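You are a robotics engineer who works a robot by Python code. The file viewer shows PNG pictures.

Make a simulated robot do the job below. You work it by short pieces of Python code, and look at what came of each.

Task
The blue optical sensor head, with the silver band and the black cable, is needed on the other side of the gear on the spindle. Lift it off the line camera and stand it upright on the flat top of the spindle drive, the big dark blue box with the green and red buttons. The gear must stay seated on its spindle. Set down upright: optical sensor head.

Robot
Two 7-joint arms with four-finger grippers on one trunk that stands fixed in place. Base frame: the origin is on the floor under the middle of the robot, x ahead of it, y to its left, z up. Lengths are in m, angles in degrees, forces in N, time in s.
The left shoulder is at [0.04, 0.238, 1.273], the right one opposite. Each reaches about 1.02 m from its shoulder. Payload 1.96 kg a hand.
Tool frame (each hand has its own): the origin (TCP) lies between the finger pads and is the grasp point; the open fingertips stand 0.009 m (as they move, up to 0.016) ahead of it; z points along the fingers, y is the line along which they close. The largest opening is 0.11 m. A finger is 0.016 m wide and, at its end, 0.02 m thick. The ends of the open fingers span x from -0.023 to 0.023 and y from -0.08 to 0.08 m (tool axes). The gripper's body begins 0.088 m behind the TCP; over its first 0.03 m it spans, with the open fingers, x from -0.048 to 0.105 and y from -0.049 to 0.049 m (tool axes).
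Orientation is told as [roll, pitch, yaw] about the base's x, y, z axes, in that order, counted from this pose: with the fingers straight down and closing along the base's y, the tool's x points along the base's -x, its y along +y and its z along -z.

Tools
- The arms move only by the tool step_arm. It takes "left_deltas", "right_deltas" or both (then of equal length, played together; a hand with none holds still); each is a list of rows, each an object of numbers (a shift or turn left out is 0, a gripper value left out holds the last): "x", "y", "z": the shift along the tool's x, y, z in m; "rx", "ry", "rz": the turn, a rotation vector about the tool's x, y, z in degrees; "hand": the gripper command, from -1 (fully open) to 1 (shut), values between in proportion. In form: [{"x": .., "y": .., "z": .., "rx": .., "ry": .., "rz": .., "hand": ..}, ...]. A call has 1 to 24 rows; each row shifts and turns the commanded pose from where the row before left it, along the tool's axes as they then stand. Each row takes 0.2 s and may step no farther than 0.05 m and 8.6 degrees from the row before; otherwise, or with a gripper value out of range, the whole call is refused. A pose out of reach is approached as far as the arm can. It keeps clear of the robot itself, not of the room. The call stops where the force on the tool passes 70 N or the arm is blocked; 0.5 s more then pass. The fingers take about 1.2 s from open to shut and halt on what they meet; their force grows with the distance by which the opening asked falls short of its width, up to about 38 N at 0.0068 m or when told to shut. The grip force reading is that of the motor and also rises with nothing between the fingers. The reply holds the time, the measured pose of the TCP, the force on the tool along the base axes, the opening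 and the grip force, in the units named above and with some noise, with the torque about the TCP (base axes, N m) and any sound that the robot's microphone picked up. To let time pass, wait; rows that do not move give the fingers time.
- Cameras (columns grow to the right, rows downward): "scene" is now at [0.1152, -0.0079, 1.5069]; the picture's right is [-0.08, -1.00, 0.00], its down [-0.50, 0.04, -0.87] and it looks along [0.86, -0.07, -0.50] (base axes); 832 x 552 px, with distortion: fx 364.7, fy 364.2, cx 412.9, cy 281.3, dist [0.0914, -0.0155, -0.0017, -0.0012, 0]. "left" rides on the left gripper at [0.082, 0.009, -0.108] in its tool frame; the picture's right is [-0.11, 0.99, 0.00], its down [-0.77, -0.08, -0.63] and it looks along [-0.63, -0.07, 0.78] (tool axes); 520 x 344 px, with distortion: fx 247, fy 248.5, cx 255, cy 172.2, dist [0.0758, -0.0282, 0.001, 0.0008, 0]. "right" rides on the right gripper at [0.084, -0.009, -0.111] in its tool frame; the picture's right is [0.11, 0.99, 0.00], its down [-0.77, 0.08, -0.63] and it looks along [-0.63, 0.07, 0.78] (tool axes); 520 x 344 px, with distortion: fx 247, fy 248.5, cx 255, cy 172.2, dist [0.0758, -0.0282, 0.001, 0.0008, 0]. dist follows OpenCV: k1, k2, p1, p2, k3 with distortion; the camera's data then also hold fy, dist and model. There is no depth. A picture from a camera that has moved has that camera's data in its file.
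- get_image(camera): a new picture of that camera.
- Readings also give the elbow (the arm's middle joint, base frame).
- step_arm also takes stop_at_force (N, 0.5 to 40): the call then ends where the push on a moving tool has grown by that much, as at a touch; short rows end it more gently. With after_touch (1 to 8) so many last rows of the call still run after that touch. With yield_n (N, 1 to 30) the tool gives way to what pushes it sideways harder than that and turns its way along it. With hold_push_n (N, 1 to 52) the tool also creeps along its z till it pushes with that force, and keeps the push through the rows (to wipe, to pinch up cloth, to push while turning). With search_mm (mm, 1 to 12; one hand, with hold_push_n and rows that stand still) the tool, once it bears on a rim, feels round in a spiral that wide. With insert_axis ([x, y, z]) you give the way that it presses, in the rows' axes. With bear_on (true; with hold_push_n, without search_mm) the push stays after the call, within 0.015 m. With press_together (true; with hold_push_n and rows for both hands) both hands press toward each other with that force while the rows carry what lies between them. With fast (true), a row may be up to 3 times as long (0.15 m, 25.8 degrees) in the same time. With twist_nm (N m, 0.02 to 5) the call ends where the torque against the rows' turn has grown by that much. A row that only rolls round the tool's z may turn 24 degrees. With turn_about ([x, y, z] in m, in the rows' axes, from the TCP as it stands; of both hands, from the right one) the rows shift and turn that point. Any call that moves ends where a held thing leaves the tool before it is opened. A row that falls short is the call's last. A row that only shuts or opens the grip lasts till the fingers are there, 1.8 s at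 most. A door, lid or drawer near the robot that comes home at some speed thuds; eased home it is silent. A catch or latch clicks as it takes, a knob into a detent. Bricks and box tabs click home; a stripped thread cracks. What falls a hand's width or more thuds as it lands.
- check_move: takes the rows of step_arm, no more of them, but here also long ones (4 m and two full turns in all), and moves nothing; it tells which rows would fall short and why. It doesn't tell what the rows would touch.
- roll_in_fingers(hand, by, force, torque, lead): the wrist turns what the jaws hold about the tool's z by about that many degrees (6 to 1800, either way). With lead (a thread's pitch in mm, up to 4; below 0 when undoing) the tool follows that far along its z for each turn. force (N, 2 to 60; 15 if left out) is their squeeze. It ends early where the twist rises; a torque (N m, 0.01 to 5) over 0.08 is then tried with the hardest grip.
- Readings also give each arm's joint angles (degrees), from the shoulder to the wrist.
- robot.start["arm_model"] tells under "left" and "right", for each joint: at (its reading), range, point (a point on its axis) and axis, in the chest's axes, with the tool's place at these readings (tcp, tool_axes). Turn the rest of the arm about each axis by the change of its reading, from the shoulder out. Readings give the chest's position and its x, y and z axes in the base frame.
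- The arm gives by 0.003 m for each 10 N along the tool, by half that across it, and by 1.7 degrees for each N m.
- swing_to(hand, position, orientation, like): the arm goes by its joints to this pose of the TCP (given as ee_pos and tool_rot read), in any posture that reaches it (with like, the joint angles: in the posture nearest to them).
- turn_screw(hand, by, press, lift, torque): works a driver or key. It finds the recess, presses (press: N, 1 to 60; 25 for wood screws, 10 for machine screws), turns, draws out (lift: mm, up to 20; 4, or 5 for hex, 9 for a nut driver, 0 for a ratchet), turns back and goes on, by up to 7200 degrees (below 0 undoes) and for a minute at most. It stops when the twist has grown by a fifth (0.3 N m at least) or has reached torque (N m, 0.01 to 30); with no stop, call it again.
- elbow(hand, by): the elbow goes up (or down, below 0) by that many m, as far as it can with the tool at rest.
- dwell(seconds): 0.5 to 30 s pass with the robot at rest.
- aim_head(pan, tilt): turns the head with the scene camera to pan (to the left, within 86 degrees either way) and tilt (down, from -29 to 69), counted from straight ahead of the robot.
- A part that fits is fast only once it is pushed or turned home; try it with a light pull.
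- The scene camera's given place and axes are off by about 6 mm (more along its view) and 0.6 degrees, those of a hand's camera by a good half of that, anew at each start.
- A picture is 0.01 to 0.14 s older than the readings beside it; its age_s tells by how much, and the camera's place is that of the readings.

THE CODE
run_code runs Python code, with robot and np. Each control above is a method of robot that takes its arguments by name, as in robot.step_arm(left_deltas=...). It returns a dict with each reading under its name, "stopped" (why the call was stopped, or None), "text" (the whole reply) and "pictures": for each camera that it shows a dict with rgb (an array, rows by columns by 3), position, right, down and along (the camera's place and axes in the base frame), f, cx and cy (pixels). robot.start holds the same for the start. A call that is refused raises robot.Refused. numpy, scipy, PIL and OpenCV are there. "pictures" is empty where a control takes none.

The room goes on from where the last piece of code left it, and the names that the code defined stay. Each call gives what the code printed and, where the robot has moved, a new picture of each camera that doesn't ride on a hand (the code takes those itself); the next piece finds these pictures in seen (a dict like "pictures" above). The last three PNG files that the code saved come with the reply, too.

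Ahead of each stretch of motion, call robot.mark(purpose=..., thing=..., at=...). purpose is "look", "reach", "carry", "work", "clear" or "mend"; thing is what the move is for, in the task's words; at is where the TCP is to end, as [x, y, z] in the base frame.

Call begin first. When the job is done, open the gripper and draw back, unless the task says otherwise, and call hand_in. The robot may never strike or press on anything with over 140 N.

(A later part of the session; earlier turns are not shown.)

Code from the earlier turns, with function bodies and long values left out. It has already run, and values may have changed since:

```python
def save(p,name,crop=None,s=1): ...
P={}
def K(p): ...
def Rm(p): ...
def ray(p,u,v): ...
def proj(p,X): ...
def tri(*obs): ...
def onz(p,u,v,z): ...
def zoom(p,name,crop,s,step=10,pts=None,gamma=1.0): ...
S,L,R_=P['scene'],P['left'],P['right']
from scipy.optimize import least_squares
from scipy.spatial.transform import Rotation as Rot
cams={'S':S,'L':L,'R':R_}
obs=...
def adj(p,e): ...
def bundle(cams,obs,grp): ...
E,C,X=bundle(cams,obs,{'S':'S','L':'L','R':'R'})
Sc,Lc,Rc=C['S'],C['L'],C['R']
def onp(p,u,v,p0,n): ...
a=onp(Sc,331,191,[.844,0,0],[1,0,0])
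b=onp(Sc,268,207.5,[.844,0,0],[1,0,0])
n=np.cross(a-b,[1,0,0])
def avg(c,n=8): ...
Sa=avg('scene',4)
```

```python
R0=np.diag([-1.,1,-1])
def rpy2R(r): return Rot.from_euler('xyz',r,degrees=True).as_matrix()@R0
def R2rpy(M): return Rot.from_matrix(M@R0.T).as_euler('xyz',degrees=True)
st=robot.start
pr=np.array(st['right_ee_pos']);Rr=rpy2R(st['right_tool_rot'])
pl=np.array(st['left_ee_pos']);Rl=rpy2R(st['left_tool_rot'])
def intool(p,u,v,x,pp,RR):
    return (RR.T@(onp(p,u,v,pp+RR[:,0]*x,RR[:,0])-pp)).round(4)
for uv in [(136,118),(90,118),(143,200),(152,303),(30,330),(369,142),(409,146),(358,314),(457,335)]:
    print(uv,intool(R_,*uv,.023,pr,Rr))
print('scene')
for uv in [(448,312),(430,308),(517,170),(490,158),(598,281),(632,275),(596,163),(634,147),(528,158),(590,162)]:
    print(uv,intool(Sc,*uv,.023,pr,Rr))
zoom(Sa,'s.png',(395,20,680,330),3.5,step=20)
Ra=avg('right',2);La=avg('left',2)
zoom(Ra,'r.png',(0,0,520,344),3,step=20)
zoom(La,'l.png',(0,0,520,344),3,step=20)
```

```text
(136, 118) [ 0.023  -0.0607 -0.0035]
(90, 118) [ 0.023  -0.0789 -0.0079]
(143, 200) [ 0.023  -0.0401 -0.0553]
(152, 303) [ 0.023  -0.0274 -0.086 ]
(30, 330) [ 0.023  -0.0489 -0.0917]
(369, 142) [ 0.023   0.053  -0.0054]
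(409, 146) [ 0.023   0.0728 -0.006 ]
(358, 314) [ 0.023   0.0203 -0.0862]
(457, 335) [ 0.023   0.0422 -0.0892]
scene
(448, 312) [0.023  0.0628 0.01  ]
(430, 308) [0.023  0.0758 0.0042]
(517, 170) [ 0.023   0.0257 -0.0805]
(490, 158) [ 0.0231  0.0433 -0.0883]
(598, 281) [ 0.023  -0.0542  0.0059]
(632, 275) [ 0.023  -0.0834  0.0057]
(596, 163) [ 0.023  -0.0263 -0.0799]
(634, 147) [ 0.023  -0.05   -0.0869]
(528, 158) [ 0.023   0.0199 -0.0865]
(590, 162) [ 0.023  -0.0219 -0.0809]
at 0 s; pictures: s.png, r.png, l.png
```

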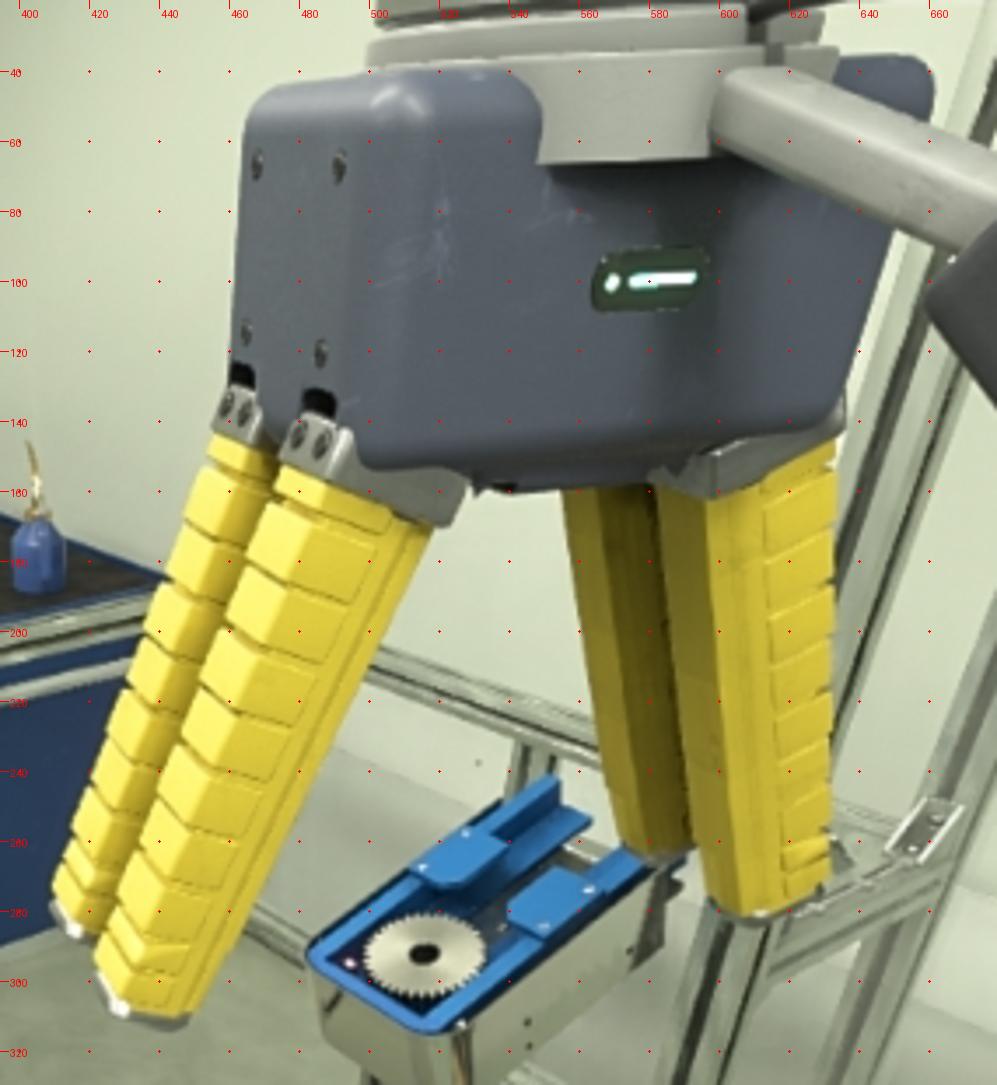

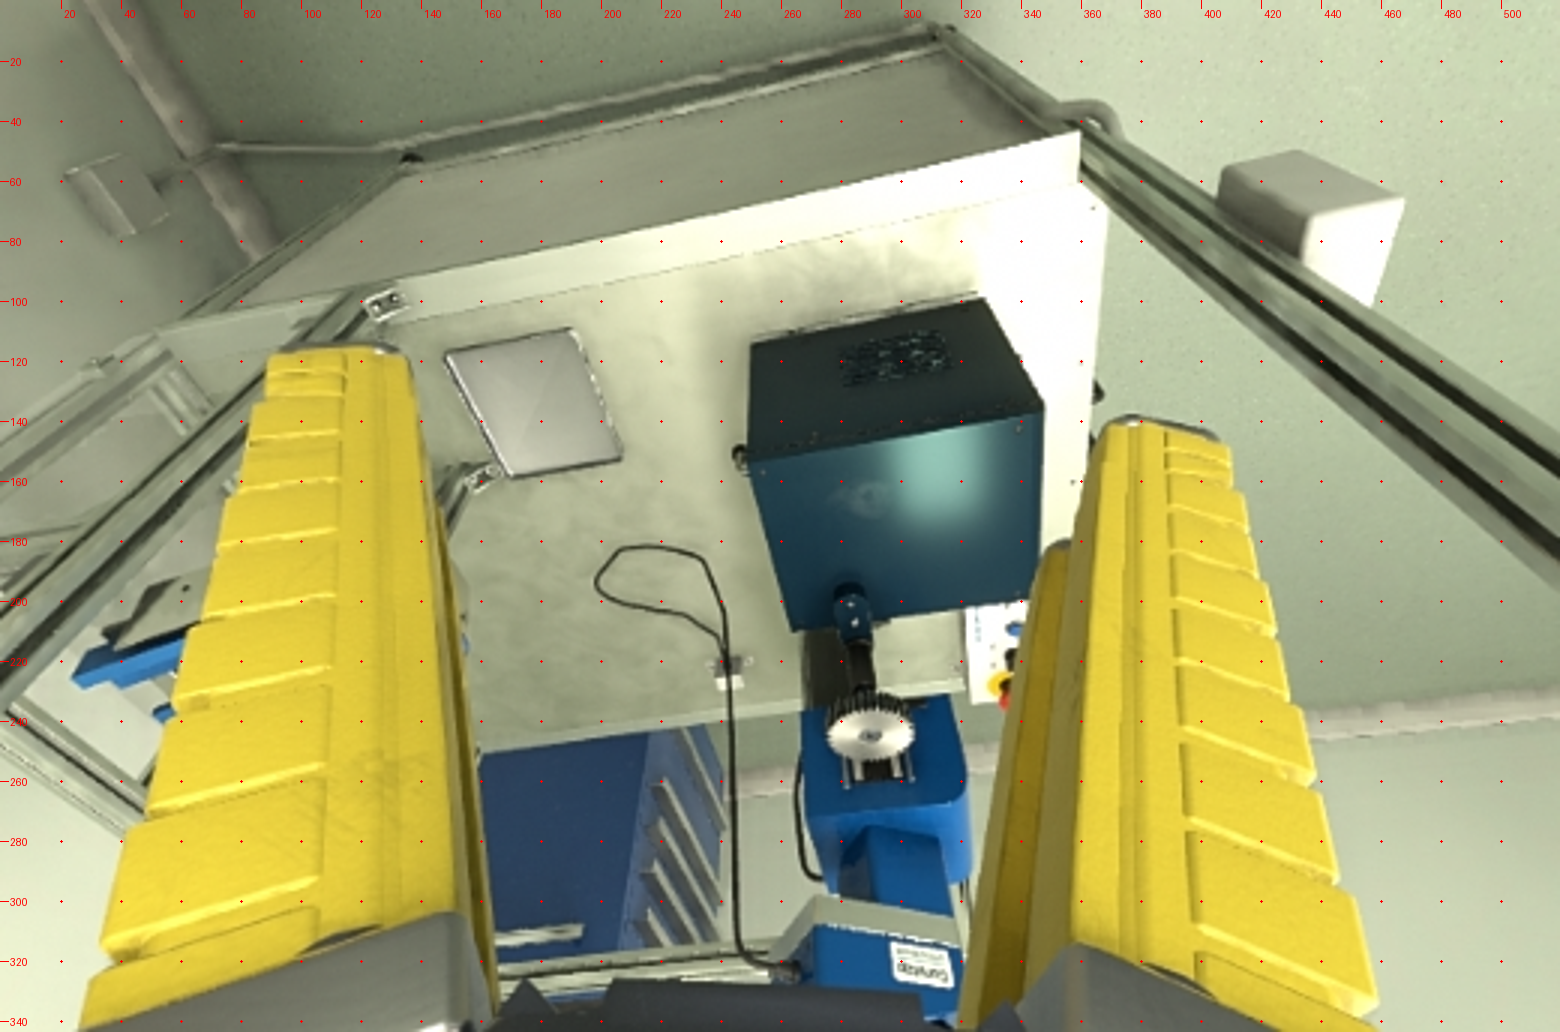

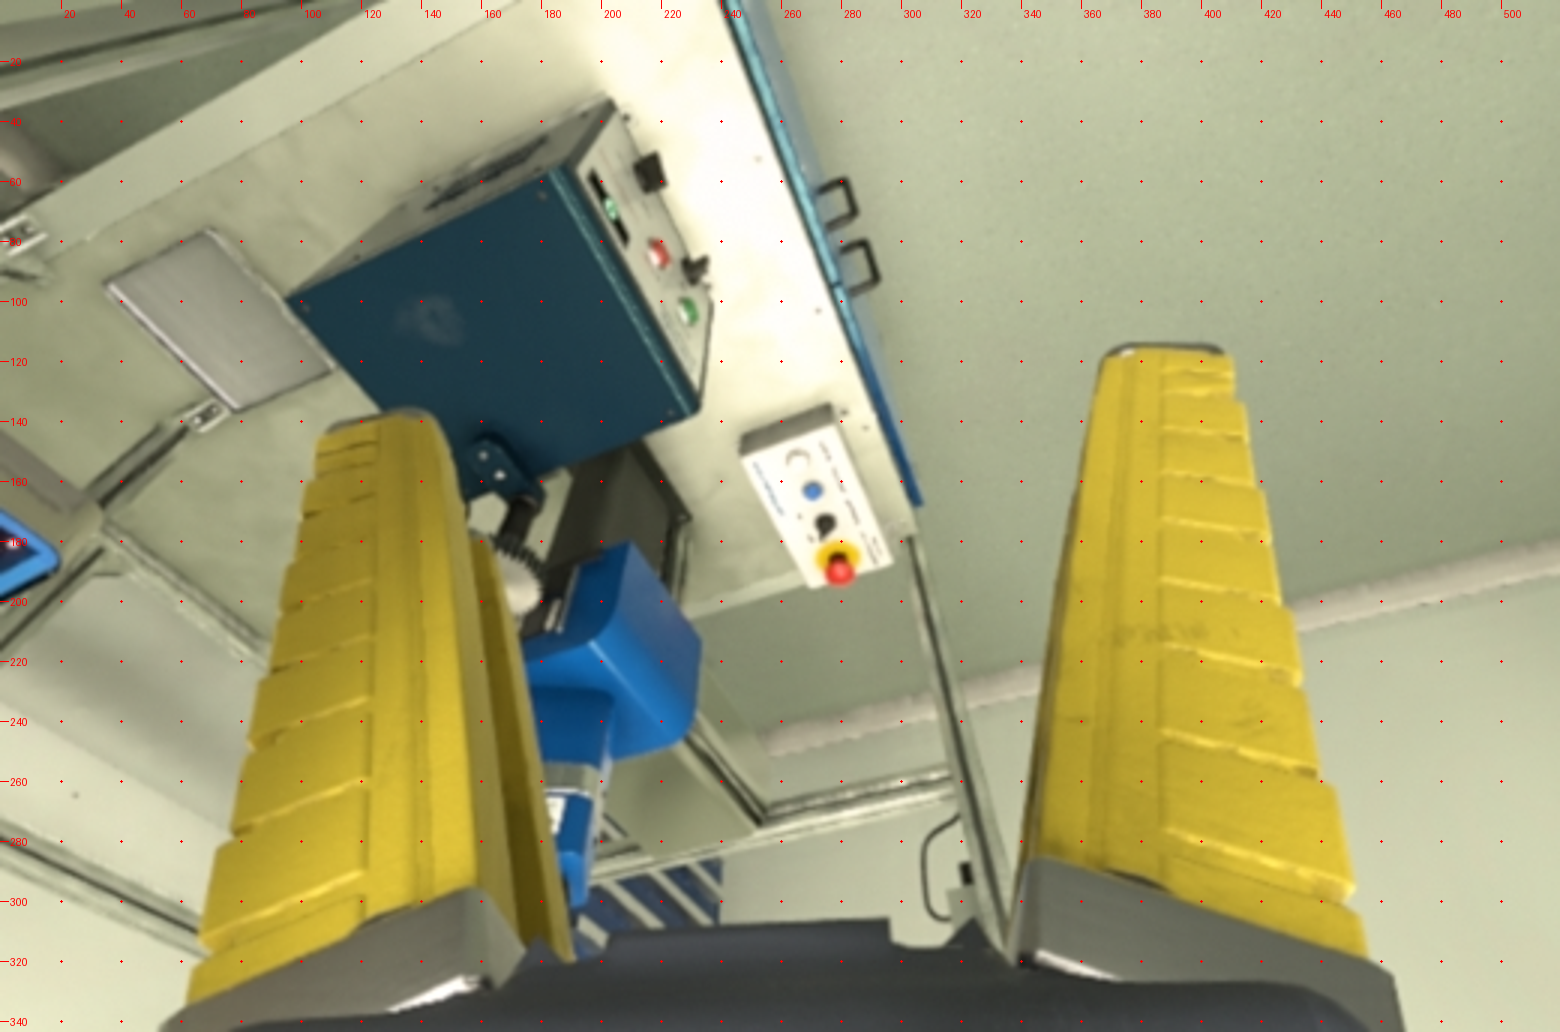

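```python
# posts
def vline(*obs):
    A=[];b=[]
    for p,u,v in obs:
        o,d=ray(p,u,v);n=np.array([-d[1],d[0]]);n/=np.linalg.norm(n);A.append(n);b.append(n@o[:2])
    return np.linalg.lstsq(np.array(A),np.array(b),rcond=None)[0].round(3)
print('left post',vline((Sc,105,400),(Rc,480,145)), vline((Sc,131,400),(Rc,480,158)))
for z in (.76,.8,.85,.9): print(z,onz(Rc,359,52,z).round(3))
print('right post bracket',tri((Sc,558,424),(Rc,127,101)))
print('feeder',tri((Sc,495,295),(Lc,4,181)))
print('cable',[onz(Sc,*uv,.75).round(3) for uv in [(396,363),(427,358),(431,343),(390,339)]],[onz(Rc,*uv,.75).round(3) for uv in [(233,186),(207,182),(198,194),(228,205)]])
AM=st['arm_model'];chest=np.array(st['chest position'])
def fk(side,q):
    m=AM[side];M=np.eye(3);t=np.zeros(3);pts=[]
    for i in range(7):
        a=np.array(m['axis'][i]);a=a/np.linalg.norm(a);p=np.array(m['point'][i])
        pts.append(M@p+t+chest)
        Ri=Rot.from_rotvec(a*np.radians(q[i]-m['at'][i])).as_matrix()
        t=M@(p-Ri@p)+t;M=M@Ri
    return M@np.array(m['tcp'])+t+chest,M@np.array(m['tool_axes']).T,np.array(pts)
def ik(side,p,Rt,q0,w=1e-4):
    rg=np.array(AM[side]['range']);q0=np.clip(q0,rg[:,0]+1e-3,rg[:,1]-1e-3)
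    def f(q):
        a,B,_=fk(side,q);return np.r_[(a-p)*10,Rot.from_matrix(B@Rt.T).as_rotvec(),w*(q-q0)]
    s=least_squares(f,q0,bounds=(rg[:,0],rg[:,1]));return s.x,np.linalg.norm(s.fun[:6])
def Rg(pitch,yaw,roll=0):
    B=np.array([[0,0,1.],[0,-1,0],[1,0,0]]).T
    return Rot.from_euler('z',yaw,degrees=True).as_matrix()@Rot.from_euler('y',pitch,degrees=True).as_matrix()@Rot.from_euler('x',roll,degrees=True).as_matrix()@B
print(Rg(12,0).round(2),R2rpy(Rg(12,0)))
rng=np.random.default_rng(0);rg=np.array(AM['right']['range'])
for nm,p,Rt in [('grasp',[.868,.188,1.162],Rg(12,0)),('pre',[.76,.188,1.185],Rg(12,0)),('place',[.595,.13,1.004],Rg(12,22))]:
    print(nm)
    for i in range(14):
        q,e=ik('right',np.array(p),Rt,rng.uniform(rg[:,0],rg[:,1]) if i else np.array(st['right_joint angles']))
        if e<5e-3: print(q.round(0),fk('right',q)[2][3].round(3))
```

```text
left post [0.361 0.231] [0.37  0.221]
0.76 [0.352 0.188 0.76 ]
0.8 [0.348 0.17  0.8  ]
0.85 [0.342 0.148 0.85 ]
0.9 [0.337 0.126 0.9  ]
right post bracket (array([ 0.6982, -0.4047,  0.7362]), [[0.1, 0.0], [0.0, 0.0]])
feeder (array([ 0.8005, -0.2449,  1.0556]), [[-0.0, -0.0], [0.0, -0.0]])
cable [array([ 0.929, -0.016,  0.75 ]), array([ 0.942, -0.11 ,  0.75 ]), array([ 1.009, -0.131,  0.75 ]), array([ 1.041, -0.002,  0.75 ])] [array([ 0.926, -0.006,  0.75 ]), array([ 0.937, -0.108,  0.75 ]), array([ 1.012, -0.13 ,  0.75 ]), array([1.037, 0.002, 0.75 ])]
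[[ 0.21  0.    0.98]
 [ 0.   -1.    0.  ]
 [ 0.98  0.   -0.21]] [  0.  78. 180.]
grasp
[ 80. -14. -81.  50. 159.  75.  60.] [ 0.458 -0.102  1.205]
[  99.  -18. -126.   50. -164.   66.   90.] [ 0.451 -0.074  1.321]
[  63.  -23.  -38.   50.  -15.  -67. -106.] [ 0.409 -0.046  1.116]
[ 68. -18. -54.  50.  -2. -71. -96.] [ 0.431 -0.074  1.14 ]
[ 63. -23. -38.  50. 129.  67.  37.] [ 0.409 -0.046  1.117]
[  99.  -18. -126.   50. -164.   66.   90.] [ 0.451 -0.074  1.321]
pre
[  53.  -22.  -42.   78.   -8.  -89. -109.] [ 0.376 -0.055  1.047]
[ 87.  -7. -93.  78. 158. 102.  60.] [ 0.475 -0.151  1.25 ]
[ 51. -23. -40.  78. 119.  87.  18.] [ 0.368 -0.046  1.043]
place
[ 56.  12. -89. 112. 133.  93.  53.] [ 0.407 -0.297  1.03 ]
[ 58.  12. -90. 112.   9. -93. -70.] [ 0.413 -0.297  1.038]
[   8.  -19.  -30.  112.   -2.  -58. -162.] [ 0.126 -0.081  0.867]
at 0 s; pictures: none, as the robot has not moved
```

```python
q0=np.array(st['right_joint angles'])
def segd(p,a,b):
    t=np.clip((p-a)@(b-a)/((b-a)@(b-a)),0,1);return np.linalg.norm(p-a-t*(b-a))
def show(qa,qb,n=11):
    A=fk('right',qa)[0];B=fk('right',qb)[0]
    for t in np.linspace(0,1,n):
        q=qa+(qb-qa)*t;p,M,pts=fk('right',q)
        print(round(t,2),'tcp',p.round(2),'z',M[:,2].round(2),'x',M[:,0].round(2),'wr',pts[5].round(2),'el',pts[3].round(2),'dev',round(segd(p,A,B),2),'post',round(np.linalg.norm(p[:2]-[.36,.22]),2))
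for p,Rt in [([.72,.17,1.21],Rg(12,5))]:
  for seed in ([87,-7,-93,78,158,102,60],[87,-7,-93,78,25,-102,-60],[110,0,-126,80,-160,100,90]):
    q,e=ik('right',np.array(p),Rt,np.array(seed,float));print(q.round(0),e);show(q0,q)
print(onp(Sc,0,140,[.37,.221,0],[0,1,0]))
```

```text
[ 90.  -1. -93.  92. 159. 106.  59.] 4.996205914483295e-06
0.0 tcp [ 0.35 -0.1   1.37] z [-0.  0. -1.] x [-0.98 -0.21  0.  ] wr [ 0.35 -0.1   1.6 ] el [ 0.38 -0.43  1.49] dev 0.0 post 0.32
0.1 tcp [ 0.28 -0.1   1.37] z [-0.47 -0.08 -0.88] x [-0.89  0.03  0.46] wr [ 0.38 -0.08  1.58] el [ 0.4  -0.4   1.47] dev 0.08 post 0.33
0.2 tcp [ 0.23 -0.09  1.42] z [-0.81 -0.18 -0.55] x [-0.58  0.32  0.75] wr [ 0.41 -0.05  1.55] el [ 0.42 -0.38  1.45] dev 0.14 post 0.34
0.3 tcp [ 0.22 -0.08  1.5 ] z [-0.96 -0.25 -0.09] x [-0.24  0.62  0.75] wr [ 0.44 -0.02  1.52] el [ 0.44 -0.36  1.43] dev 0.19 post 0.33
0.4 tcp [ 0.26 -0.06  1.57] z [-0.88 -0.29  0.39] x [-0.05  0.86  0.52] wr [0.46 0.   1.49] el [ 0.45 -0.34  1.41] dev 0.23 post 0.3
0.5 tcp [ 0.34 -0.03  1.63] z [-0.58 -0.27  0.77] x [-0.12  0.96  0.24] wr [0.47 0.03 1.45] el [ 0.46 -0.31  1.39] dev 0.27 post 0.25
0.6 tcp [0.46 0.01 1.64] z [-0.14 -0.2   0.97] x [-0.36  0.92  0.14] wr [0.49 0.05 1.41] el [ 0.47 -0.29  1.37] dev 0.3 post 0.23
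0.7 tcp [0.57 0.05 1.59] z [ 0.34 -0.11  0.94] x [-0.58  0.76  0.29] wr [0.5  0.08 1.38] el [ 0.48 -0.26  1.35] dev 0.3 post 0.27
0.8 tcp [0.67 0.1  1.49] z [ 0.73 -0.01  0.68] x [-0.57  0.53  0.63] wr [0.5  0.1  1.34] el [ 0.48 -0.24  1.32] dev 0.24 post 0.33
0.9 tcp [0.72 0.14 1.36] z [0.96 0.05 0.27] x [-0.27  0.28  0.92] wr [0.5  0.13 1.3 ] el [ 0.48 -0.22  1.3 ] dev 0.14 post 0.37
1.0 tcp [0.72 0.17 1.21] z [ 0.97  0.09 -0.21] x [0.21 0.02 0.98] wr [0.5  0.15 1.26] el [ 0.48 -0.19  1.27] dev 0.0 post 0.36
[  84.   -2.  -86.   92.   41. -108.  -61.] 1.3932254952930976e-05
0.0 tcp [ 0.35 -0.1   1.37] z [-0.  0. -1.] x [-0.98 -0.21  0.  ] wr [ 0.35 -0.1   1.6 ] el [ 0.38 -0.43  1.49] dev 0.0 post 0.32
0.1 tcp [ 0.35 -0.02  1.36] z [-0.13  0.25 -0.96] x [-0.95 -0.3   0.05] wr [ 0.38 -0.08  1.58] el [ 0.4  -0.4   1.47] dev 0.06 post 0.24
0.2 tcp [0.35 0.06 1.36] z [-0.29  0.5  -0.81] x [-0.93 -0.33  0.13] wr [ 0.41 -0.05  1.55] el [ 0.42 -0.38  1.45] dev 0.14 post 0.16
0.3 tcp [0.34 0.14 1.39] z [-0.41  0.73 -0.55] x [-0.91 -0.31  0.26] wr [ 0.44 -0.03  1.52] el [ 0.44 -0.36  1.42] dev 0.21 post 0.08
0.4 tcp [0.37 0.2  1.43] z [-0.39  0.89 -0.23] x [-0.86 -0.26  0.44] wr [ 0.46 -0.    1.49] el [ 0.45 -0.34  1.4 ] dev 0.26 post 0.02
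0.5 tcp [0.43 0.25 1.47] z [-0.21  0.97  0.07] x [-0.74 -0.21  0.64] wr [0.48 0.02 1.45] el [ 0.47 -0.31  1.37] dev 0.3 post 0.07
0.6 tcp [0.51 0.27 1.47] z [0.09 0.96 0.26] x [-0.56 -0.16  0.82] wr [0.49 0.05 1.41] el [ 0.48 -0.29  1.35] dev 0.29 post 0.16
0.7 tcp [0.6  0.27 1.44] z [0.45 0.85 0.28] x [-0.34 -0.13  0.93] wr [0.5  0.08 1.38] el [ 0.48 -0.26  1.32] dev 0.25 post 0.25
0.8 tcp [0.67 0.25 1.37] z [0.74 0.65 0.15] x [-0.12 -0.1   0.99] wr [0.5  0.1  1.34] el [ 0.48 -0.24  1.29] dev 0.18 post 0.31
0.9 tcp [0.71 0.21 1.29] z [ 0.92  0.38 -0.04] x [ 0.07 -0.06  1.  ] wr [0.5  0.13 1.3 ] el [ 0.48 -0.22  1.26] dev 0.09 post 0.35
1.0 tcp [0.72 0.17 1.21] z [ 0.97  0.09 -0.21] x [0.21 0.02 0.98] wr [0.5  0.15 1.26] el [ 0.48 -0.19  1.23] dev 0.0 post 0.36
[ 122.  -15. -133.   92. -164.   80.  110.] 8.100400964540023e-05
0.0 tcp [ 0.35 -0.1   1.37] z [-0.  0. -1.] x [-0.98 -0.21  0.  ] wr [ 0.35 -0.1   1.6 ] el [ 0.38 -0.43  1.49] dev 0.0 post 0.32
0.1 tcp [ 0.4  -0.06  1.35] z [ 0.1  -0.02 -0.99] x [-0.97  0.22 -0.1 ] wr [ 0.38 -0.06  1.57] el [ 0.4  -0.39  1.49] dev 0.0 post 0.29
0.2 tcp [ 0.45 -0.03  1.32] z [ 0.22 -0.05 -0.98] x [-0.78  0.59 -0.2 ] wr [ 0.4  -0.02  1.54] el [ 0.41 -0.36  1.49] dev 0.01 post 0.26
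0.3 tcp [ 0.49 -0.    1.3 ] z [ 0.34 -0.08 -0.94] x [-0.46  0.85 -0.24] wr [0.42 0.02 1.51] el [ 0.41 -0.33  1.5 ] dev 0.01 post 0.26
0.4 tcp [0.54 0.02 1.27] z [ 0.46 -0.12 -0.88] x [-0.1   0.98 -0.18] wr [0.43 0.05 1.47] el [ 0.42 -0.29  1.5 ] dev 0.02 post 0.26
0.5 tcp [0.58 0.05 1.25] z [ 0.59 -0.14 -0.8 ] x [ 0.21  0.98 -0.02] wr [0.45 0.08 1.43] el [ 0.42 -0.26  1.5 ] dev 0.03 post 0.28
0.6 tcp [0.62 0.07 1.24] z [ 0.71 -0.15 -0.69] x [0.41 0.88 0.23] wr [0.46 0.1  1.4 ] el [ 0.42 -0.23  1.5 ] dev 0.03 post 0.3
0.7 tcp [0.65 0.09 1.23] z [ 0.81 -0.13 -0.57] x [0.48 0.72 0.51] wr [0.47 0.12 1.36] el [ 0.42 -0.19  1.49] dev 0.03 post 0.32
0.8 tcp [0.68 0.11 1.22] z [ 0.89 -0.09 -0.45] x [0.43 0.51 0.75] wr [0.48 0.13 1.32] el [ 0.42 -0.16  1.49] dev 0.03 post 0.34
0.9 tcp [0.7  0.14 1.21] z [ 0.95 -0.01 -0.32] x [0.31 0.27 0.91] wr [0.49 0.14 1.29] el [ 0.42 -0.13  1.48] dev 0.02 post 0.35
1.0 tcp [0.72 0.17 1.21] z [ 0.97  0.09 -0.21] x [0.21 0.02 0.98] wr [0.5  0.15 1.26] el [ 0.41 -0.1   1.48] dev 0.0 post 0.36
[0.3826 0.221  1.4574]
at 0 s; pictures: none, as the robot has not moved
```

```python
def ikfix(p,Rt,j3,seed):
    seed=np.array(seed,float)
    def f(q):
        a,B,_=fk('right',q);return np.r_[(a-p)*10,Rot.from_matrix(B@Rt.T).as_rotvec(),.02*(q[2]-j3)]
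    s=least_squares(f,seed);return s.x,np.linalg.norm(s.fun)
for nm,p,Rt in [('grasp12',[.868,.188,1.162],Rg(12,0)),('grasp18',[.868,.188,1.160],Rg(18,0)),('pre',[.79,.188,1.18],Rg(15,0)),('lift',[.868,.188,1.21],Rg(15,0)),('place22',[.595,.13,1.004],Rg(15,22)),('place35',[.595,.13,1.004],Rg(15,35)),('place60',[.595,.13,1.004],Rg(15,60)),('place0',[.62,.10,1.004],Rg(15,0))]:
    print(nm)
    for j3 in (-100,-115,-125,-135,-145):
        q,e=ikfix(np.array(p),Rt,j3,[110,-10,j3,70,-164,80,100]);print('  ',q.round(0),round(e,4),fk('right',q)[2][3].round(2))
```

```text
grasp12
   [  88.  -14. -100.   50. -186.   73.   73.] 0.0 [ 0.46 -0.1   1.26]
   [  95.  -16. -115.   50. -173.   70.   83.] 0.0 [ 0.46 -0.09  1.3 ]
   [  99.  -18. -125.   50. -165.   66.   90.] 0.0 [ 0.45 -0.08  1.32]
   [ 103.  -21. -135.   50. -156.   62.   97.] 0.0 [ 0.44 -0.06  1.34]
   [ 106.  -24. -145.   50. -147.   57.  103.] 0.0 [ 0.43 -0.04  1.35]
grasp18
   [  90.  -14. -100.   48. -176.   72.   68.] 0.0 [ 0.46 -0.1   1.27]
   [  97.  -16. -115.   48. -163.   67.   78.] 0.0 [ 0.46 -0.09  1.31]
   [ 101.  -18. -125.   48. -154.   63.   85.] 0.0 [ 0.45 -0.07  1.33]
   [ 104.  -21. -135.   48. -145.   58.   91.] 0.0 [ 0.44 -0.06  1.35]
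   [ 107.  -24. -145.   48. -136.   53.   97.] 0.0 [ 0.43 -0.04  1.36]
pre
   [  93.   -9. -100.   71. -188.   92.   68.] 0.0 [ 0.47 -0.14  1.29]
   [ 102.  -12. -115.   71. -174.   85.   83.] 0.0 [ 0.46 -0.12  1.35]
   [ 108.  -15. -125.   71. -164.   79.   93.] 0.0 [ 0.45 -0.1   1.39]
   [ 114.  -19. -135.   71. -154.   72.  103.] 0.0 [ 0.42 -0.07  1.42]
   [ 119.  -25. -145.   71. -145.   64.  112.] 0.0 [ 0.4  -0.04  1.44]
lift
   [  94.  -14. -100.   50. -176.   73.   68.] 0.0 [ 0.46 -0.1   1.3 ]
   [ 101.  -16. -115.   50. -163.   68.   78.] 0.0 [ 0.45 -0.09  1.34]
   [ 105.  -18. -125.   50. -154.   64.   85.] 0.0 [ 0.44 -0.08  1.36]
   [ 108.  -21. -135.   50. -145.   59.   92.] 0.0 [ 0.43 -0.06  1.38]
   [ 111.  -24. -145.   50. -135.   53.   98.] 0.0 [ 0.42 -0.04  1.39]
place22
   [  68.   11. -100.  113. -221.   98.   62.] 0.0 [ 0.45 -0.29  1.1 ]
   [  81.    7. -115.  113. -217.  101.   78.] 0.0 [ 0.48 -0.26  1.19]
   [  90.    2. -125.  113. -213.  102.   90.] 0.0 [ 0.48 -0.23  1.25]
   [  98.   -5. -135.  113. -208.  102.  104.] 0.0 [ 0.48 -0.18  1.31]
   [ 106.  -14. -145.  113. -202.   99.  120.] 0.0 [ 0.46 -0.11  1.36]
place35
   [  69.   17. -100.  114. -212.   76.   68.] 0.0 [ 0.44 -0.34  1.11]
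   [  82.   13. -115.  114. -214.   79.   84.] 0.0 [ 0.47 -0.31  1.19]
   [  90.    9. -125.  114. -214.   82.   95.] 0.0 [ 0.48 -0.28  1.25]
   [  97.    2. -135.  114. -214.   85.  107.] 0.0 [ 0.48 -0.23  1.31]
   [ 104.   -6. -145.  114. -214.   88.  120.] 0.0 [ 0.47 -0.17  1.35]
place60
   [  72.   25. -100.  108. -197.   30.   77.] 0.0 [ 0.43 -0.39  1.14]
   [  83.   21. -115.  108. -215.   35.  102.] 0.0 [ 0.46 -0.37  1.21]
   [  90.   18. -125.  108. -225.   41.  116.] 0.0 [ 0.47 -0.35  1.26]
   [  97.   12. -135.  108. -232.   49.  127.] 0.0 [ 0.48 -0.31  1.3 ]
   [ 103.    5. -145.  108. -237.   58.  137.] 0.0 [ 0.48 -0.26  1.34]
place0
   [  69.    4. -100.  105. -233.  128.   53.] 0.0 [ 0.45 -0.24  1.11]
   [  82.    0. -115.  105. -219.  128.   71.] 0.0 [ 0.48 -0.21  1.2 ]
   [  91.   -5. -125.  105. -207.  124.   86.] 0.0 [ 0.48 -0.17  1.26]
   [  99.  -12. -135.  105. -194.  117.  103.] 0.0 [ 0.47 -0.12  1.32]
   [ 107.  -21. -145.  105. -180.  106.  121.] 0.0 [ 0.44 -0.06  1.37]
at 0 s; pictures: none, as the robot has not moved
```

```python
PIT=10
pre=np.array([.868,.188,1.163])-Rg(PIT,0)[:,2]*.095
qpre,e=ikfix(pre,Rg(PIT,0),-92,[87,-7,-92,78,25,-102,-60]);print(qpre.round(1),e)
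def path(qa,qb,n=9): return [fk('right',qa+(qb-qa)*t) for t in np.linspace(0,1,n)]
def cost(q1):
    Ps=path(q0,q1)+path(q1,qpre)[1:]
    p=np.array([a[0] for a in Ps]);Ls=np.linalg.norm(np.diff(p,axis=0),axis=1).sum()
    rot=sum(np.arccos(np.clip((np.trace(Ps[i][1].T@Ps[i+1][1])-1)/2,-1,1)) for i in range(len(Ps)-1))
    d=np.linalg.norm(p[:,:2]-[.36,.22],axis=1)
    return Ls+.1*rot+20*(np.maximum(0,.25-d)**2).sum()+20*(np.maximum(0,1.18-p[:,2])**2).sum()+.0015*(np.linalg.norm(q1-q0)+np.linalg.norm(q1-qpre))
from scipy.optimize import minimize
s=minimize(lambda x:cost(x*50),(q0+qpre)/100,method='L-BFGS-B',options={'maxiter':60});q1=s.x*50
print(q1.round(1),s.fun);show(q0,q1,7);show(q1,qpre,7)
for nm,p,Rt in [('grasp',[.868,.188,1.162],Rg(PIT,0)),('place',[.595,.13,1.004],Rg(PIT,25))]:
    q,e=ikfix(np.array(p),Rt,-92,qpre);print(nm,q.round(0),e,fk('right',q)[2][[3,5]].round(2))
```

```text
[ 85.4  -7.4 -92.   75.2  36.  -99.1 -58.4] 1.715636839876281e-07
[  95.    43.5  -93.4  107.   -30.4   45.8 -115.1] 1.4674113381645273
0.0 tcp [ 0.35 -0.1   1.37] z [-0.  0. -1.] x [-0.98 -0.21  0.  ] wr [ 0.35 -0.1   1.6 ] el [ 0.38 -0.43  1.49] dev 0.0 post 0.32
0.17 tcp [ 0.36 -0.08  1.34] z [-0.17  0.14 -0.98] x [-0.97 -0.21  0.14] wr [ 0.4  -0.11  1.56] el [ 0.39 -0.44  1.45] dev 0.02 post 0.3
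0.33 tcp [ 0.38 -0.06  1.32] z [-0.32  0.32 -0.89] x [-0.95 -0.18  0.27] wr [ 0.45 -0.13  1.52] el [ 0.4  -0.46  1.42] dev 0.03 post 0.28
0.5 tcp [ 0.39 -0.04  1.3 ] z [-0.42  0.5  -0.75] x [-0.9  -0.13  0.42] wr [ 0.49 -0.15  1.47] el [ 0.4  -0.47  1.39] dev 0.04 post 0.26
0.67 tcp [ 0.42 -0.02  1.29] z [-0.44  0.69 -0.58] x [-0.82 -0.05  0.57] wr [ 0.52 -0.17  1.42] el [ 0.4  -0.49  1.36] dev 0.04 post 0.25
0.83 tcp [ 0.47 -0.01  1.27] z [-0.36  0.85 -0.39] x [-0.7   0.03  0.71] wr [ 0.55 -0.2   1.36] el [ 0.39 -0.5   1.33] dev 0.03 post 0.25
1.0 tcp [ 0.53 -0.01  1.24] z [-0.18  0.95 -0.25] x [-0.53  0.12  0.84] wr [ 0.57 -0.23  1.3 ] el [ 0.38 -0.52  1.3 ] dev 0.0 post 0.28
0.0 tcp [ 0.53 -0.01  1.24] z [-0.18  0.95 -0.25] x [-0.53  0.12  0.84] wr [ 0.57 -0.23  1.3 ] el [ 0.38 -0.52  1.3 ] dev 0.0 post 0.28
0.17 tcp [0.61 0.06 1.26] z [ 0.09  0.99 -0.12] x [-0.41  0.15  0.9 ] wr [ 0.59 -0.16  1.28] el [ 0.42 -0.46  1.29] dev 0.04 post 0.3
0.33 tcp [0.69 0.12 1.26] z [ 0.38  0.92 -0.03] x [-0.26  0.14  0.96] wr [ 0.6  -0.1   1.27] el [ 0.45 -0.41  1.28] dev 0.06 post 0.34
0.5 tcp [0.75 0.15 1.25] z [ 0.64  0.77 -0.02] x [-0.1   0.1   0.99] wr [ 0.6  -0.02  1.26] el [ 0.47 -0.34  1.27] dev 0.07 post 0.4
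0.67 tcp [0.79 0.17 1.23] z [ 0.84  0.54 -0.06] x [0.04 0.05 1.  ] wr [0.6  0.05 1.24] el [ 0.48 -0.28  1.26] dev 0.05 post 0.43
0.83 tcp [0.8  0.18 1.2 ] z [ 0.95  0.27 -0.12] x [0.13 0.01 0.99] wr [0.58 0.12 1.23] el [ 0.48 -0.21  1.25] dev 0.03 post 0.44
1.0 tcp [0.77 0.19 1.18] z [ 0.98 -0.   -0.17] x [ 0.17 -0.    0.98] wr [0.55 0.19 1.22] el [ 0.47 -0.15  1.24] dev 0.0 post 0.42
grasp [ 84. -13. -92.  50.  26. -75. -70.] 3.415866969731292e-10 [[ 0.46 -0.1   1.23]
 [ 0.64  0.19  1.2 ]]
place [ 59.  14. -92. 112.   5. -88. -70.] 4.517526168959664e-11 [[ 0.41 -0.31  1.04]
 [ 0.39  0.04  1.04]]
at 0 s; pictures: none, as the robot has not moved
```

```python
pre=np.array([.745,.183,1.186]);Rpre=Rg(PIT,8)
qpre,e=ikfix(pre,Rpre,-92,[87,-7,-92,78,25,-102,-60]);print(qpre.round(1),e)
corn=np.array([[sx*.023,sy*.08,.009] for sx in(-1,1) for sy in(-1,1)]+[[.105,0,-.1]])
def cost(q1,v=False):
    Ps=path(q0,q1,11)+path(q1,qpre,11)[1:]
    p=np.array([a[0] for a in Ps]);Ls=np.linalg.norm(np.diff(p,axis=0),axis=1).sum()
    cp=np.vstack([a[0]+corn@a[1].T for a in Ps])
    rot=sum(np.arccos(np.clip((np.trace(Ps[i][1].T@Ps[i+1][1])-1)/2,-1,1)) for i in range(len(Ps)-1))
    d=np.linalg.norm(cp[:,:2]-[.36,.22],axis=1)
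    if v: print('len',Ls,'rot',np.degrees(rot),'post',d.min(),'maxx',cp[:,0].max(),'minz',cp[:,2].min())
    return Ls+.1*rot+20*(np.maximum(0,.21-d)**2).sum()+200*(np.maximum(0,cp[:,0]-.785)**2).sum()+.0015*(np.linalg.norm(q1-q0)+np.linalg.norm(q1-qpre))
s=minimize(lambda x:cost(x*50),q1/50,method='L-BFGS-B',options={'maxiter':60});q1=s.x*50
print(q1.round(1));cost(q1,True);show(q0,q1,7);show(q1,qpre,7)
```

```text
[ 85.9  -1.9 -92.   86.5  35.  -96.2 -60.4] 8.342029488873976e-14
[ 110.4   55.  -106.9  131.   -36.3   23.2 -106.2]
len 0.6439669147152824 rot 195.2872326597269 post 0.20307014736267745 maxx 0.7896368386975733 minz 1.1617866814580489
0.0 tcp [ 0.35 -0.1   1.37] z [-0.  0. -1.] x [-0.98 -0.21  0.  ] wr [ 0.35 -0.1   1.6 ] el [ 0.38 -0.43  1.49] dev 0.0 post 0.32
0.17 tcp [ 0.36 -0.09  1.33] z [-0.08  0.14 -0.99] x [-0.98 -0.21  0.05] wr [ 0.38 -0.12  1.56] el [ 0.38 -0.45  1.47] dev 0.01 post 0.31
0.33 tcp [ 0.37 -0.08  1.3 ] z [-0.17  0.31 -0.94] x [-0.98 -0.17  0.12] wr [ 0.41 -0.15  1.51] el [ 0.37 -0.48  1.44] dev 0.03 post 0.3
0.5 tcp [ 0.37 -0.06  1.28] z [-0.24  0.5  -0.83] x [-0.97 -0.1   0.22] wr [ 0.42 -0.17  1.47] el [ 0.36 -0.51  1.42] dev 0.04 post 0.28
0.67 tcp [ 0.38 -0.05  1.26] z [-0.25  0.69 -0.68] x [-0.94  0.    0.35] wr [ 0.44 -0.2   1.42] el [ 0.34 -0.54  1.4 ] dev 0.04 post 0.27
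0.83 tcp [ 0.4  -0.04  1.26] z [-0.17  0.85 -0.5 ] x [-0.86  0.12  0.5 ] wr [ 0.44 -0.23  1.37] el [ 0.33 -0.56  1.38] dev 0.03 post 0.26
1.0 tcp [ 0.43 -0.05  1.24] z [-0.    0.94 -0.34] x [-0.72  0.24  0.66] wr [ 0.43 -0.26  1.32] el [ 0.31 -0.58  1.36] dev 0.0 post 0.28
0.0 tcp [ 0.43 -0.05  1.24] z [-0.    0.94 -0.34] x [-0.72  0.24  0.66] wr [ 0.43 -0.26  1.32] el [ 0.31 -0.58  1.36] dev 0.0 post 0.28
0.17 tcp [0.52 0.01 1.27] z [ 0.2   0.97 -0.17] x [-0.59  0.26  0.77] wr [ 0.48 -0.21  1.31] el [ 0.36 -0.53  1.36] dev 0.04 post 0.26
0.33 tcp [0.61 0.06 1.29] z [ 0.42  0.91 -0.04] x [-0.44  0.24  0.87] wr [ 0.51 -0.15  1.3 ] el [ 0.41 -0.47  1.35] dev 0.08 post 0.29
0.5 tcp [0.68 0.1  1.29] z [0.63 0.78 0.02] x [-0.27  0.2   0.94] wr [ 0.53 -0.08  1.28] el [ 0.45 -0.41  1.33] dev 0.09 post 0.34
0.67 tcp [0.73 0.13 1.27] z [0.81 0.59 0.01] x [-0.11  0.13  0.99] wr [ 0.54 -0.    1.26] el [ 0.47 -0.34  1.3 ] dev 0.08 post 0.38
0.83 tcp [0.75 0.16 1.23] z [ 0.93  0.36 -0.06] x [0.04 0.07 1.  ] wr [0.54 0.08 1.24] el [ 0.48 -0.26  1.27] dev 0.05 post 0.4
1.0 tcp [0.75 0.18 1.19] z [ 0.98  0.14 -0.17] x [0.17 0.02 0.98] wr [0.52 0.15 1.23] el [ 0.48 -0.19  1.24] dev 0.0 post 0.39
at 0 s; pictures: none, as the robot has not moved
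```

```python
def rd(r):
    global cur
    cur=r
    print(r['stopped'],{k[6:]:r[k] for k in r if k.startswith('right_')},r['clock'])
robot.mark(purpose='reach',thing='optical sensor head',at=[.868,.188,1.163])
p1,M1,_=fk('right',q1)
r=robot.swing_to(hand='right',position=p1.round(4).tolist(),orientation=R2rpy(M1).round(2).tolist(),like=q1.round(1).tolist());rd(r)
if r['stopped'] is None and np.abs(np.array(r['right_joint angles'])-q1).max()<25:
    r=robot.swing_to(hand='right',position=pre.tolist(),orientation=R2rpy(Rpre).round(2).tolist(),like=qpre.round(1).tolist());rd(r)
print(r['text'])
H1=robot.get_image(camera='right')['pictures']['right']
zoom(H1,'r.png',(0,0,520,344),3,step=20)
```

```text
None {'ee_pos': [0.4331, -0.0498, 1.2456], 'tool_rot': [63.0, 41.4, -18.5], 'contact_force': [0.1, 0.0, -0.6], 'ft_torque': [0.01, 0.0, -0.01], 'grip_width': 0.1101, 'gripper_force': 0.0, 'joint angles': [108.5, 55.2, -104.5, 130.8, -40.2, 24.2, -102.5], 'elbow': [0.3072, -0.5839, 1.355]} 3.4
None {'ee_pos': [0.7445, 0.1836, 1.1866], 'tool_rot': [0.7, 80.0, -171.4], 'contact_force': [1.2, -0.2, -0.4], 'ft_torque': [0.03, 0.01, -0.01], 'grip_width': 0.1101, 'gripper_force': 0.0, 'joint angles': [84.4, -2.0, -89.9, 86.2, 33.8, -96.5, -62.5], 'elbow': [0.4783, -0.1898, 1.2325]} 7.2
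clock: 7.2
left_ee_pos: [0.427, 0.3119, 1.4]
left_tool_rot: [0.1, -0.1, 12.2]
left_contact_force: [0.4, 0.1, 0.4]
left_ft_torque: [0.01, -0.02, 0.01]
left_grip_width: 0.11
left_gripper_force: 0.1
left_joint angles: [135.8, 52.5, -94.7, 106.6, -110.6, 145.1, -165.6]
left_elbow: [0.247, 0.5687, 1.4836]
right_ee_pos: [0.7445, 0.1836, 1.1866]
right_tool_rot: [0.7, 80.0, -171.4]
right_contact_force: [1.2, -0.2, -0.4]
right_ft_torque: [0.03, 0.01, -0.01]
right_grip_width: 0.1101
right_gripper_force: 0.0
right_joint angles: [84.4, -2.0, -89.9, 86.2, 33.8, -96.5, -62.5]
right_elbow: [0.4783, -0.1898, 1.2325]
chest position: [0.0009, 0.0006, 1.2729]
chest axes: [[1.0, 0.0, 0.0], [0.0, 1.0, -0.0001], [0.0, 0.0001, 1.0]]
head pan, tilt: [-4.7, 30.1]
at 7 s; pictures: scene, r.png
```

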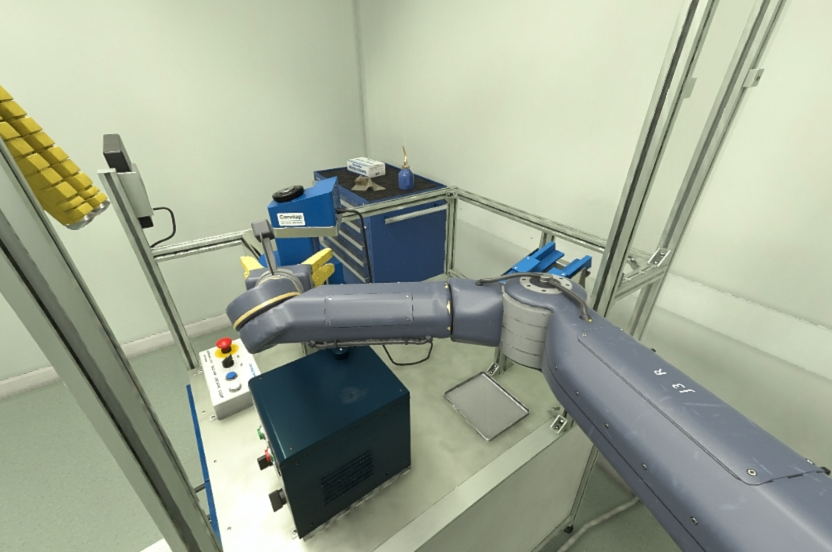

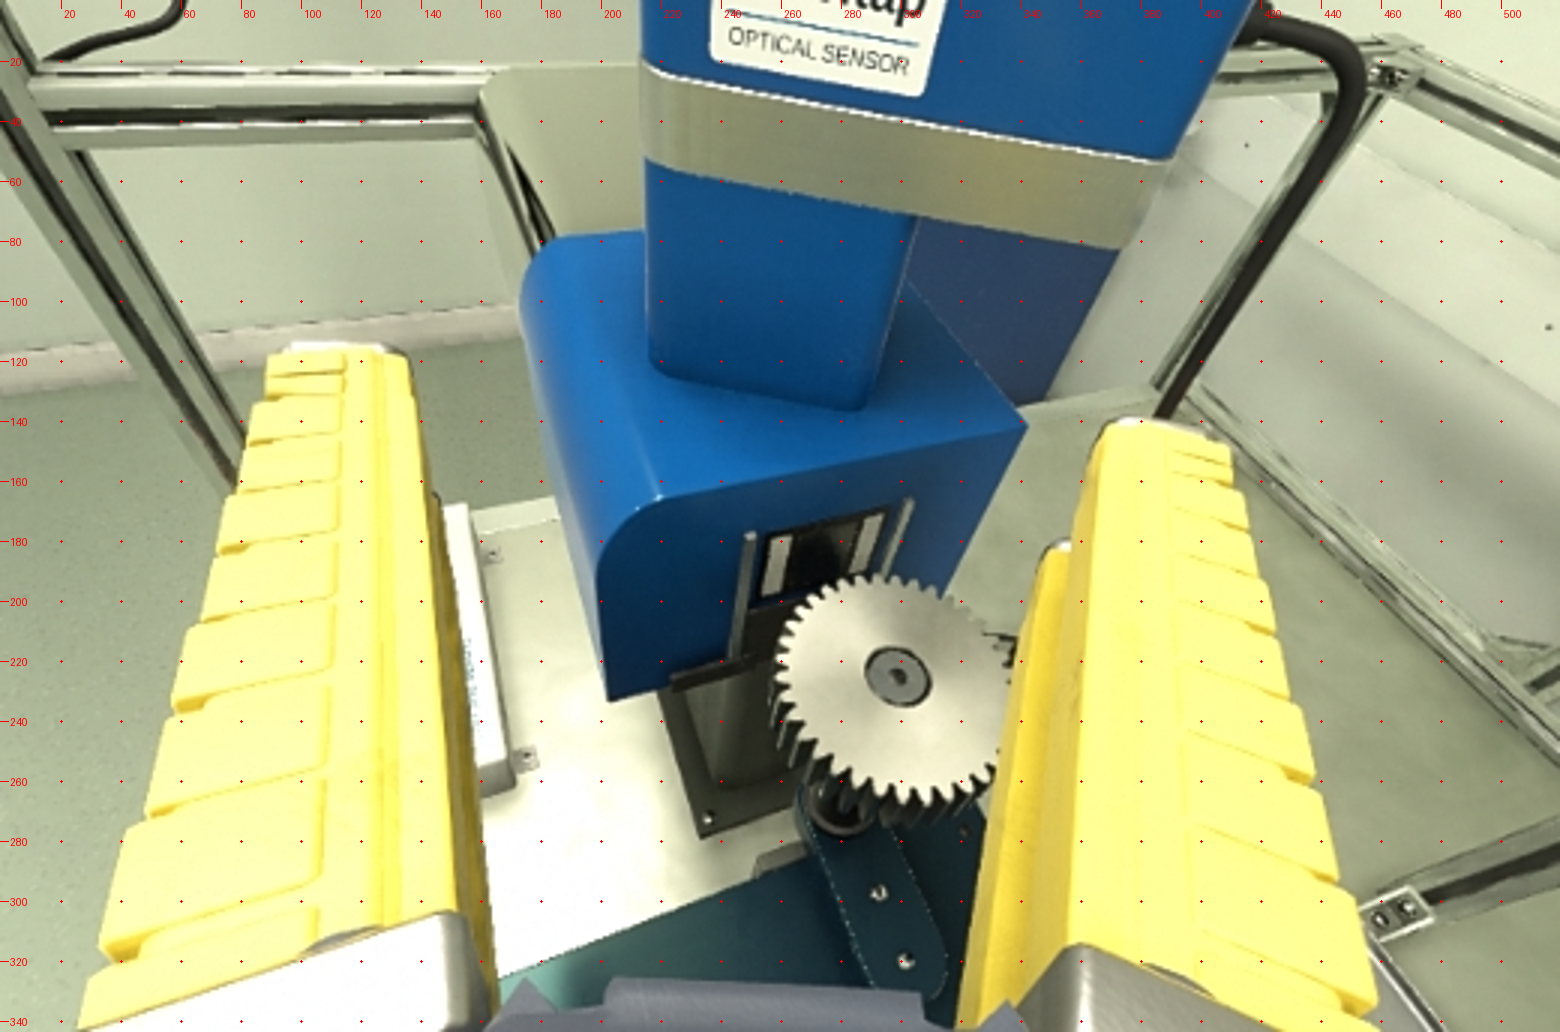

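```python
cams['H']=H1
for k,uv in {'gear':(298.8,225),'labBR':(306.8,32.2),'labBL':(236.3,19),'camTR':(342,141.5),'camBL':(202.5,233.5),'br1':(301.7,319.7),'br2':(292.7,297),'rodL':(249.7,178),'rodR':(302.7,166.5)}.items(): obs[k].append(('H',*uv))
obs['postbr']=[('S',558,424),('R',127,101),('H',464.5,304)]
E,C,X=bundle(cams,obs,{'S':'S','L':'L','R':'R','H':'R'})
Hc=C['H']
print('foot bottom',[onz(Hc,*uv,1.131).round(4) for uv in [(216.5,120),(224,126),(250,131),(283,136.3),(289,134)]])
xf=X['labBR'][0]
for nm,uvs in {'bandbot':[(214,52),(224,56),(260,63),(305,71),(368,82),(373,82)],'edges':[(214.5,60),(216,115),(305,73),(289.5,131)],'foot':[(224,126),(283,136.3)]}.items():
    print(nm,[onp(Hc,*uv,[xf+(.006 if nm=='edges' else 0),0,0],[1,0,0]) for uv in uvs])
zoom(H1,'r.png',(190,0,400,160),6,step=10,gamma=.7)
```

```text
L [-0.0002  0.0024 -0.0036] [-0.26  0.01 -0.06]
R [ 0.0086 -0.0053  0.0021] [-0.45 -0.91 -0.31]
S [-0.0045  0.0059  0.0018] [ 0.16 -0.25  0.16]
gear [0.7747 0.1319 1.0926] [[-0.1, 0.0], [-0.2, 0.0], [0.0, 0.0]]
labTL [0.8448 0.213  1.2509] [[-0.1, -0.0], [-0.1, -0.0], [-0.0, 0.0]]
labBL [0.8449 0.2114 1.2255] [[0.8, -0.3], [-0.3, 0.0], [-0.6, 0.2], [-0.5, 0.1]]
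labTR [0.8434 0.1623 1.2521] [[-0.1, -0.3], [-0.0, -0.3]]
labBR [0.8427 0.1619 1.2259] [[0.0, -0.0], [0.0, -0.2], [-0.0, -0.1]]
footBL [0.8467 0.2263 1.1309] [[0.8, 0.1], [0.5, 0.4], [0.3, -0.2]]
footBR [0.8467 0.1544 1.1312] [[-0.1, -0.3], [-0.1, -0.3]]
bandBR [0.8457 0.1014 1.199 ] [[-0.0, -0.0], [-0.0, -0.1]]
bandTR [0.853  0.1031 1.2178] [[-0.1, -0.2], [-0.0, -0.2]]
bandTL [0.8428 0.2266 1.2217] [[0.1, -0.2], [0.1, -0.2]]
topL [0.8443 0.2274 1.2631] [[-0.1, 0.2], [-0.1, 0.2]]
camTR [0.8569 0.1011 1.1294] [[-0.4, 0.4], [-0.1, -0.1], [0.2, -0.2]]
camBL [0.7821 0.2285 1.0193] [[-0.2, -0.1], [0.7, -0.1], [0.2, -0.3], [0.4, -0.1]]
gland [0.9064 0.1011 1.2338] [[0.0, 0.0], [0.0, 0.0]]
scr1 [0.5168 0.1642 0.9683] [[-0.1, 0.1], [-0.2, 0.2], [-0.1, -0.1]]
scr2 [ 0.6188 -0.0169  0.9714] [[0.1, 0.3], [0.2, 0.2], [-0.1, 0.3]]
scr3 [0.6789 0.2562 0.9706] [[0.2, -0.1], [0.2, -0.3], [0.1, 0.1]]
br1 [0.7242 0.1032 0.992 ] [[0.2, 0.2], [0.5, 0.3], [0.1, -0.1], [0.2, -0.1]]
br2 [0.7437 0.1142 0.9922] [[-0.1, 0.1], [0.0, 0.0], [0.1, 0.1], [0.1, 0.0]]
boxNR [ 0.616  -0.0327  0.9674] [[-0.5, 0.6], [-0.4, 0.3], [-0.4, 0.2]]
boxFR [0.7978 0.0691 0.9709] [[-0.2, -0.3], [-0.1, -0.4]]
boxBL [0.4985 0.1772 0.7457] [[0.4, -0.1], [0.5, -0.1], [0.3, -0.0]]
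boxBR [ 0.6225 -0.0341  0.7397] [[-0.1, -0.1], [-0.1, -0.2]]
rodL [0.808  0.1845 1.1041] [[-0.1, -0.2], [-0.0, 0.0], [0.3, -0.2], [0.2, 0.0]]
rodR [0.8365 0.1337 1.1046] [[-0.2, 0.3], [0.1, -0.0], [0.2, -0.1]]
estop [0.9776 0.4625 0.8288] [[-0.1, 0.1], [-0.1, 0.1]]
sock [1.1244 0.083  0.7592] [[0.1, 0.1], [0.1, 0.2]]
postbr [ 1.0084 -0.6126  0.3443] [[0.1, -0.3], [-10.9, 10.3], [-1.6, 9.9]]
foot bottom [array([0.8514, 0.2293, 1.131 ]), array([0.8446, 0.2198, 1.131 ]), array([0.8446, 0.1935, 1.131 ]), array([0.8461, 0.1605, 1.131 ]), array([0.8512, 0.1549, 1.131 ])]
bandbot [array([0.8427, 0.227 , 1.2018]), array([0.8427, 0.2192, 1.2002]), array([0.8427, 0.191 , 1.2   ]), array([0.8427, 0.1563, 1.2   ]), array([0.8427, 0.1089, 1.1996]), array([0.8427, 0.1055, 1.2002])]
edges [array([0.8487, 0.2286, 1.1927]), array([0.8487, 0.2288, 1.1392]), array([0.8487, 0.1554, 1.1955]), array([0.8487, 0.1554, 1.1368])]
foot [array([0.8427, 0.2193, 1.1327]), array([0.8427, 0.1607, 1.1339])]
at 7 s; pictures: r.png
```

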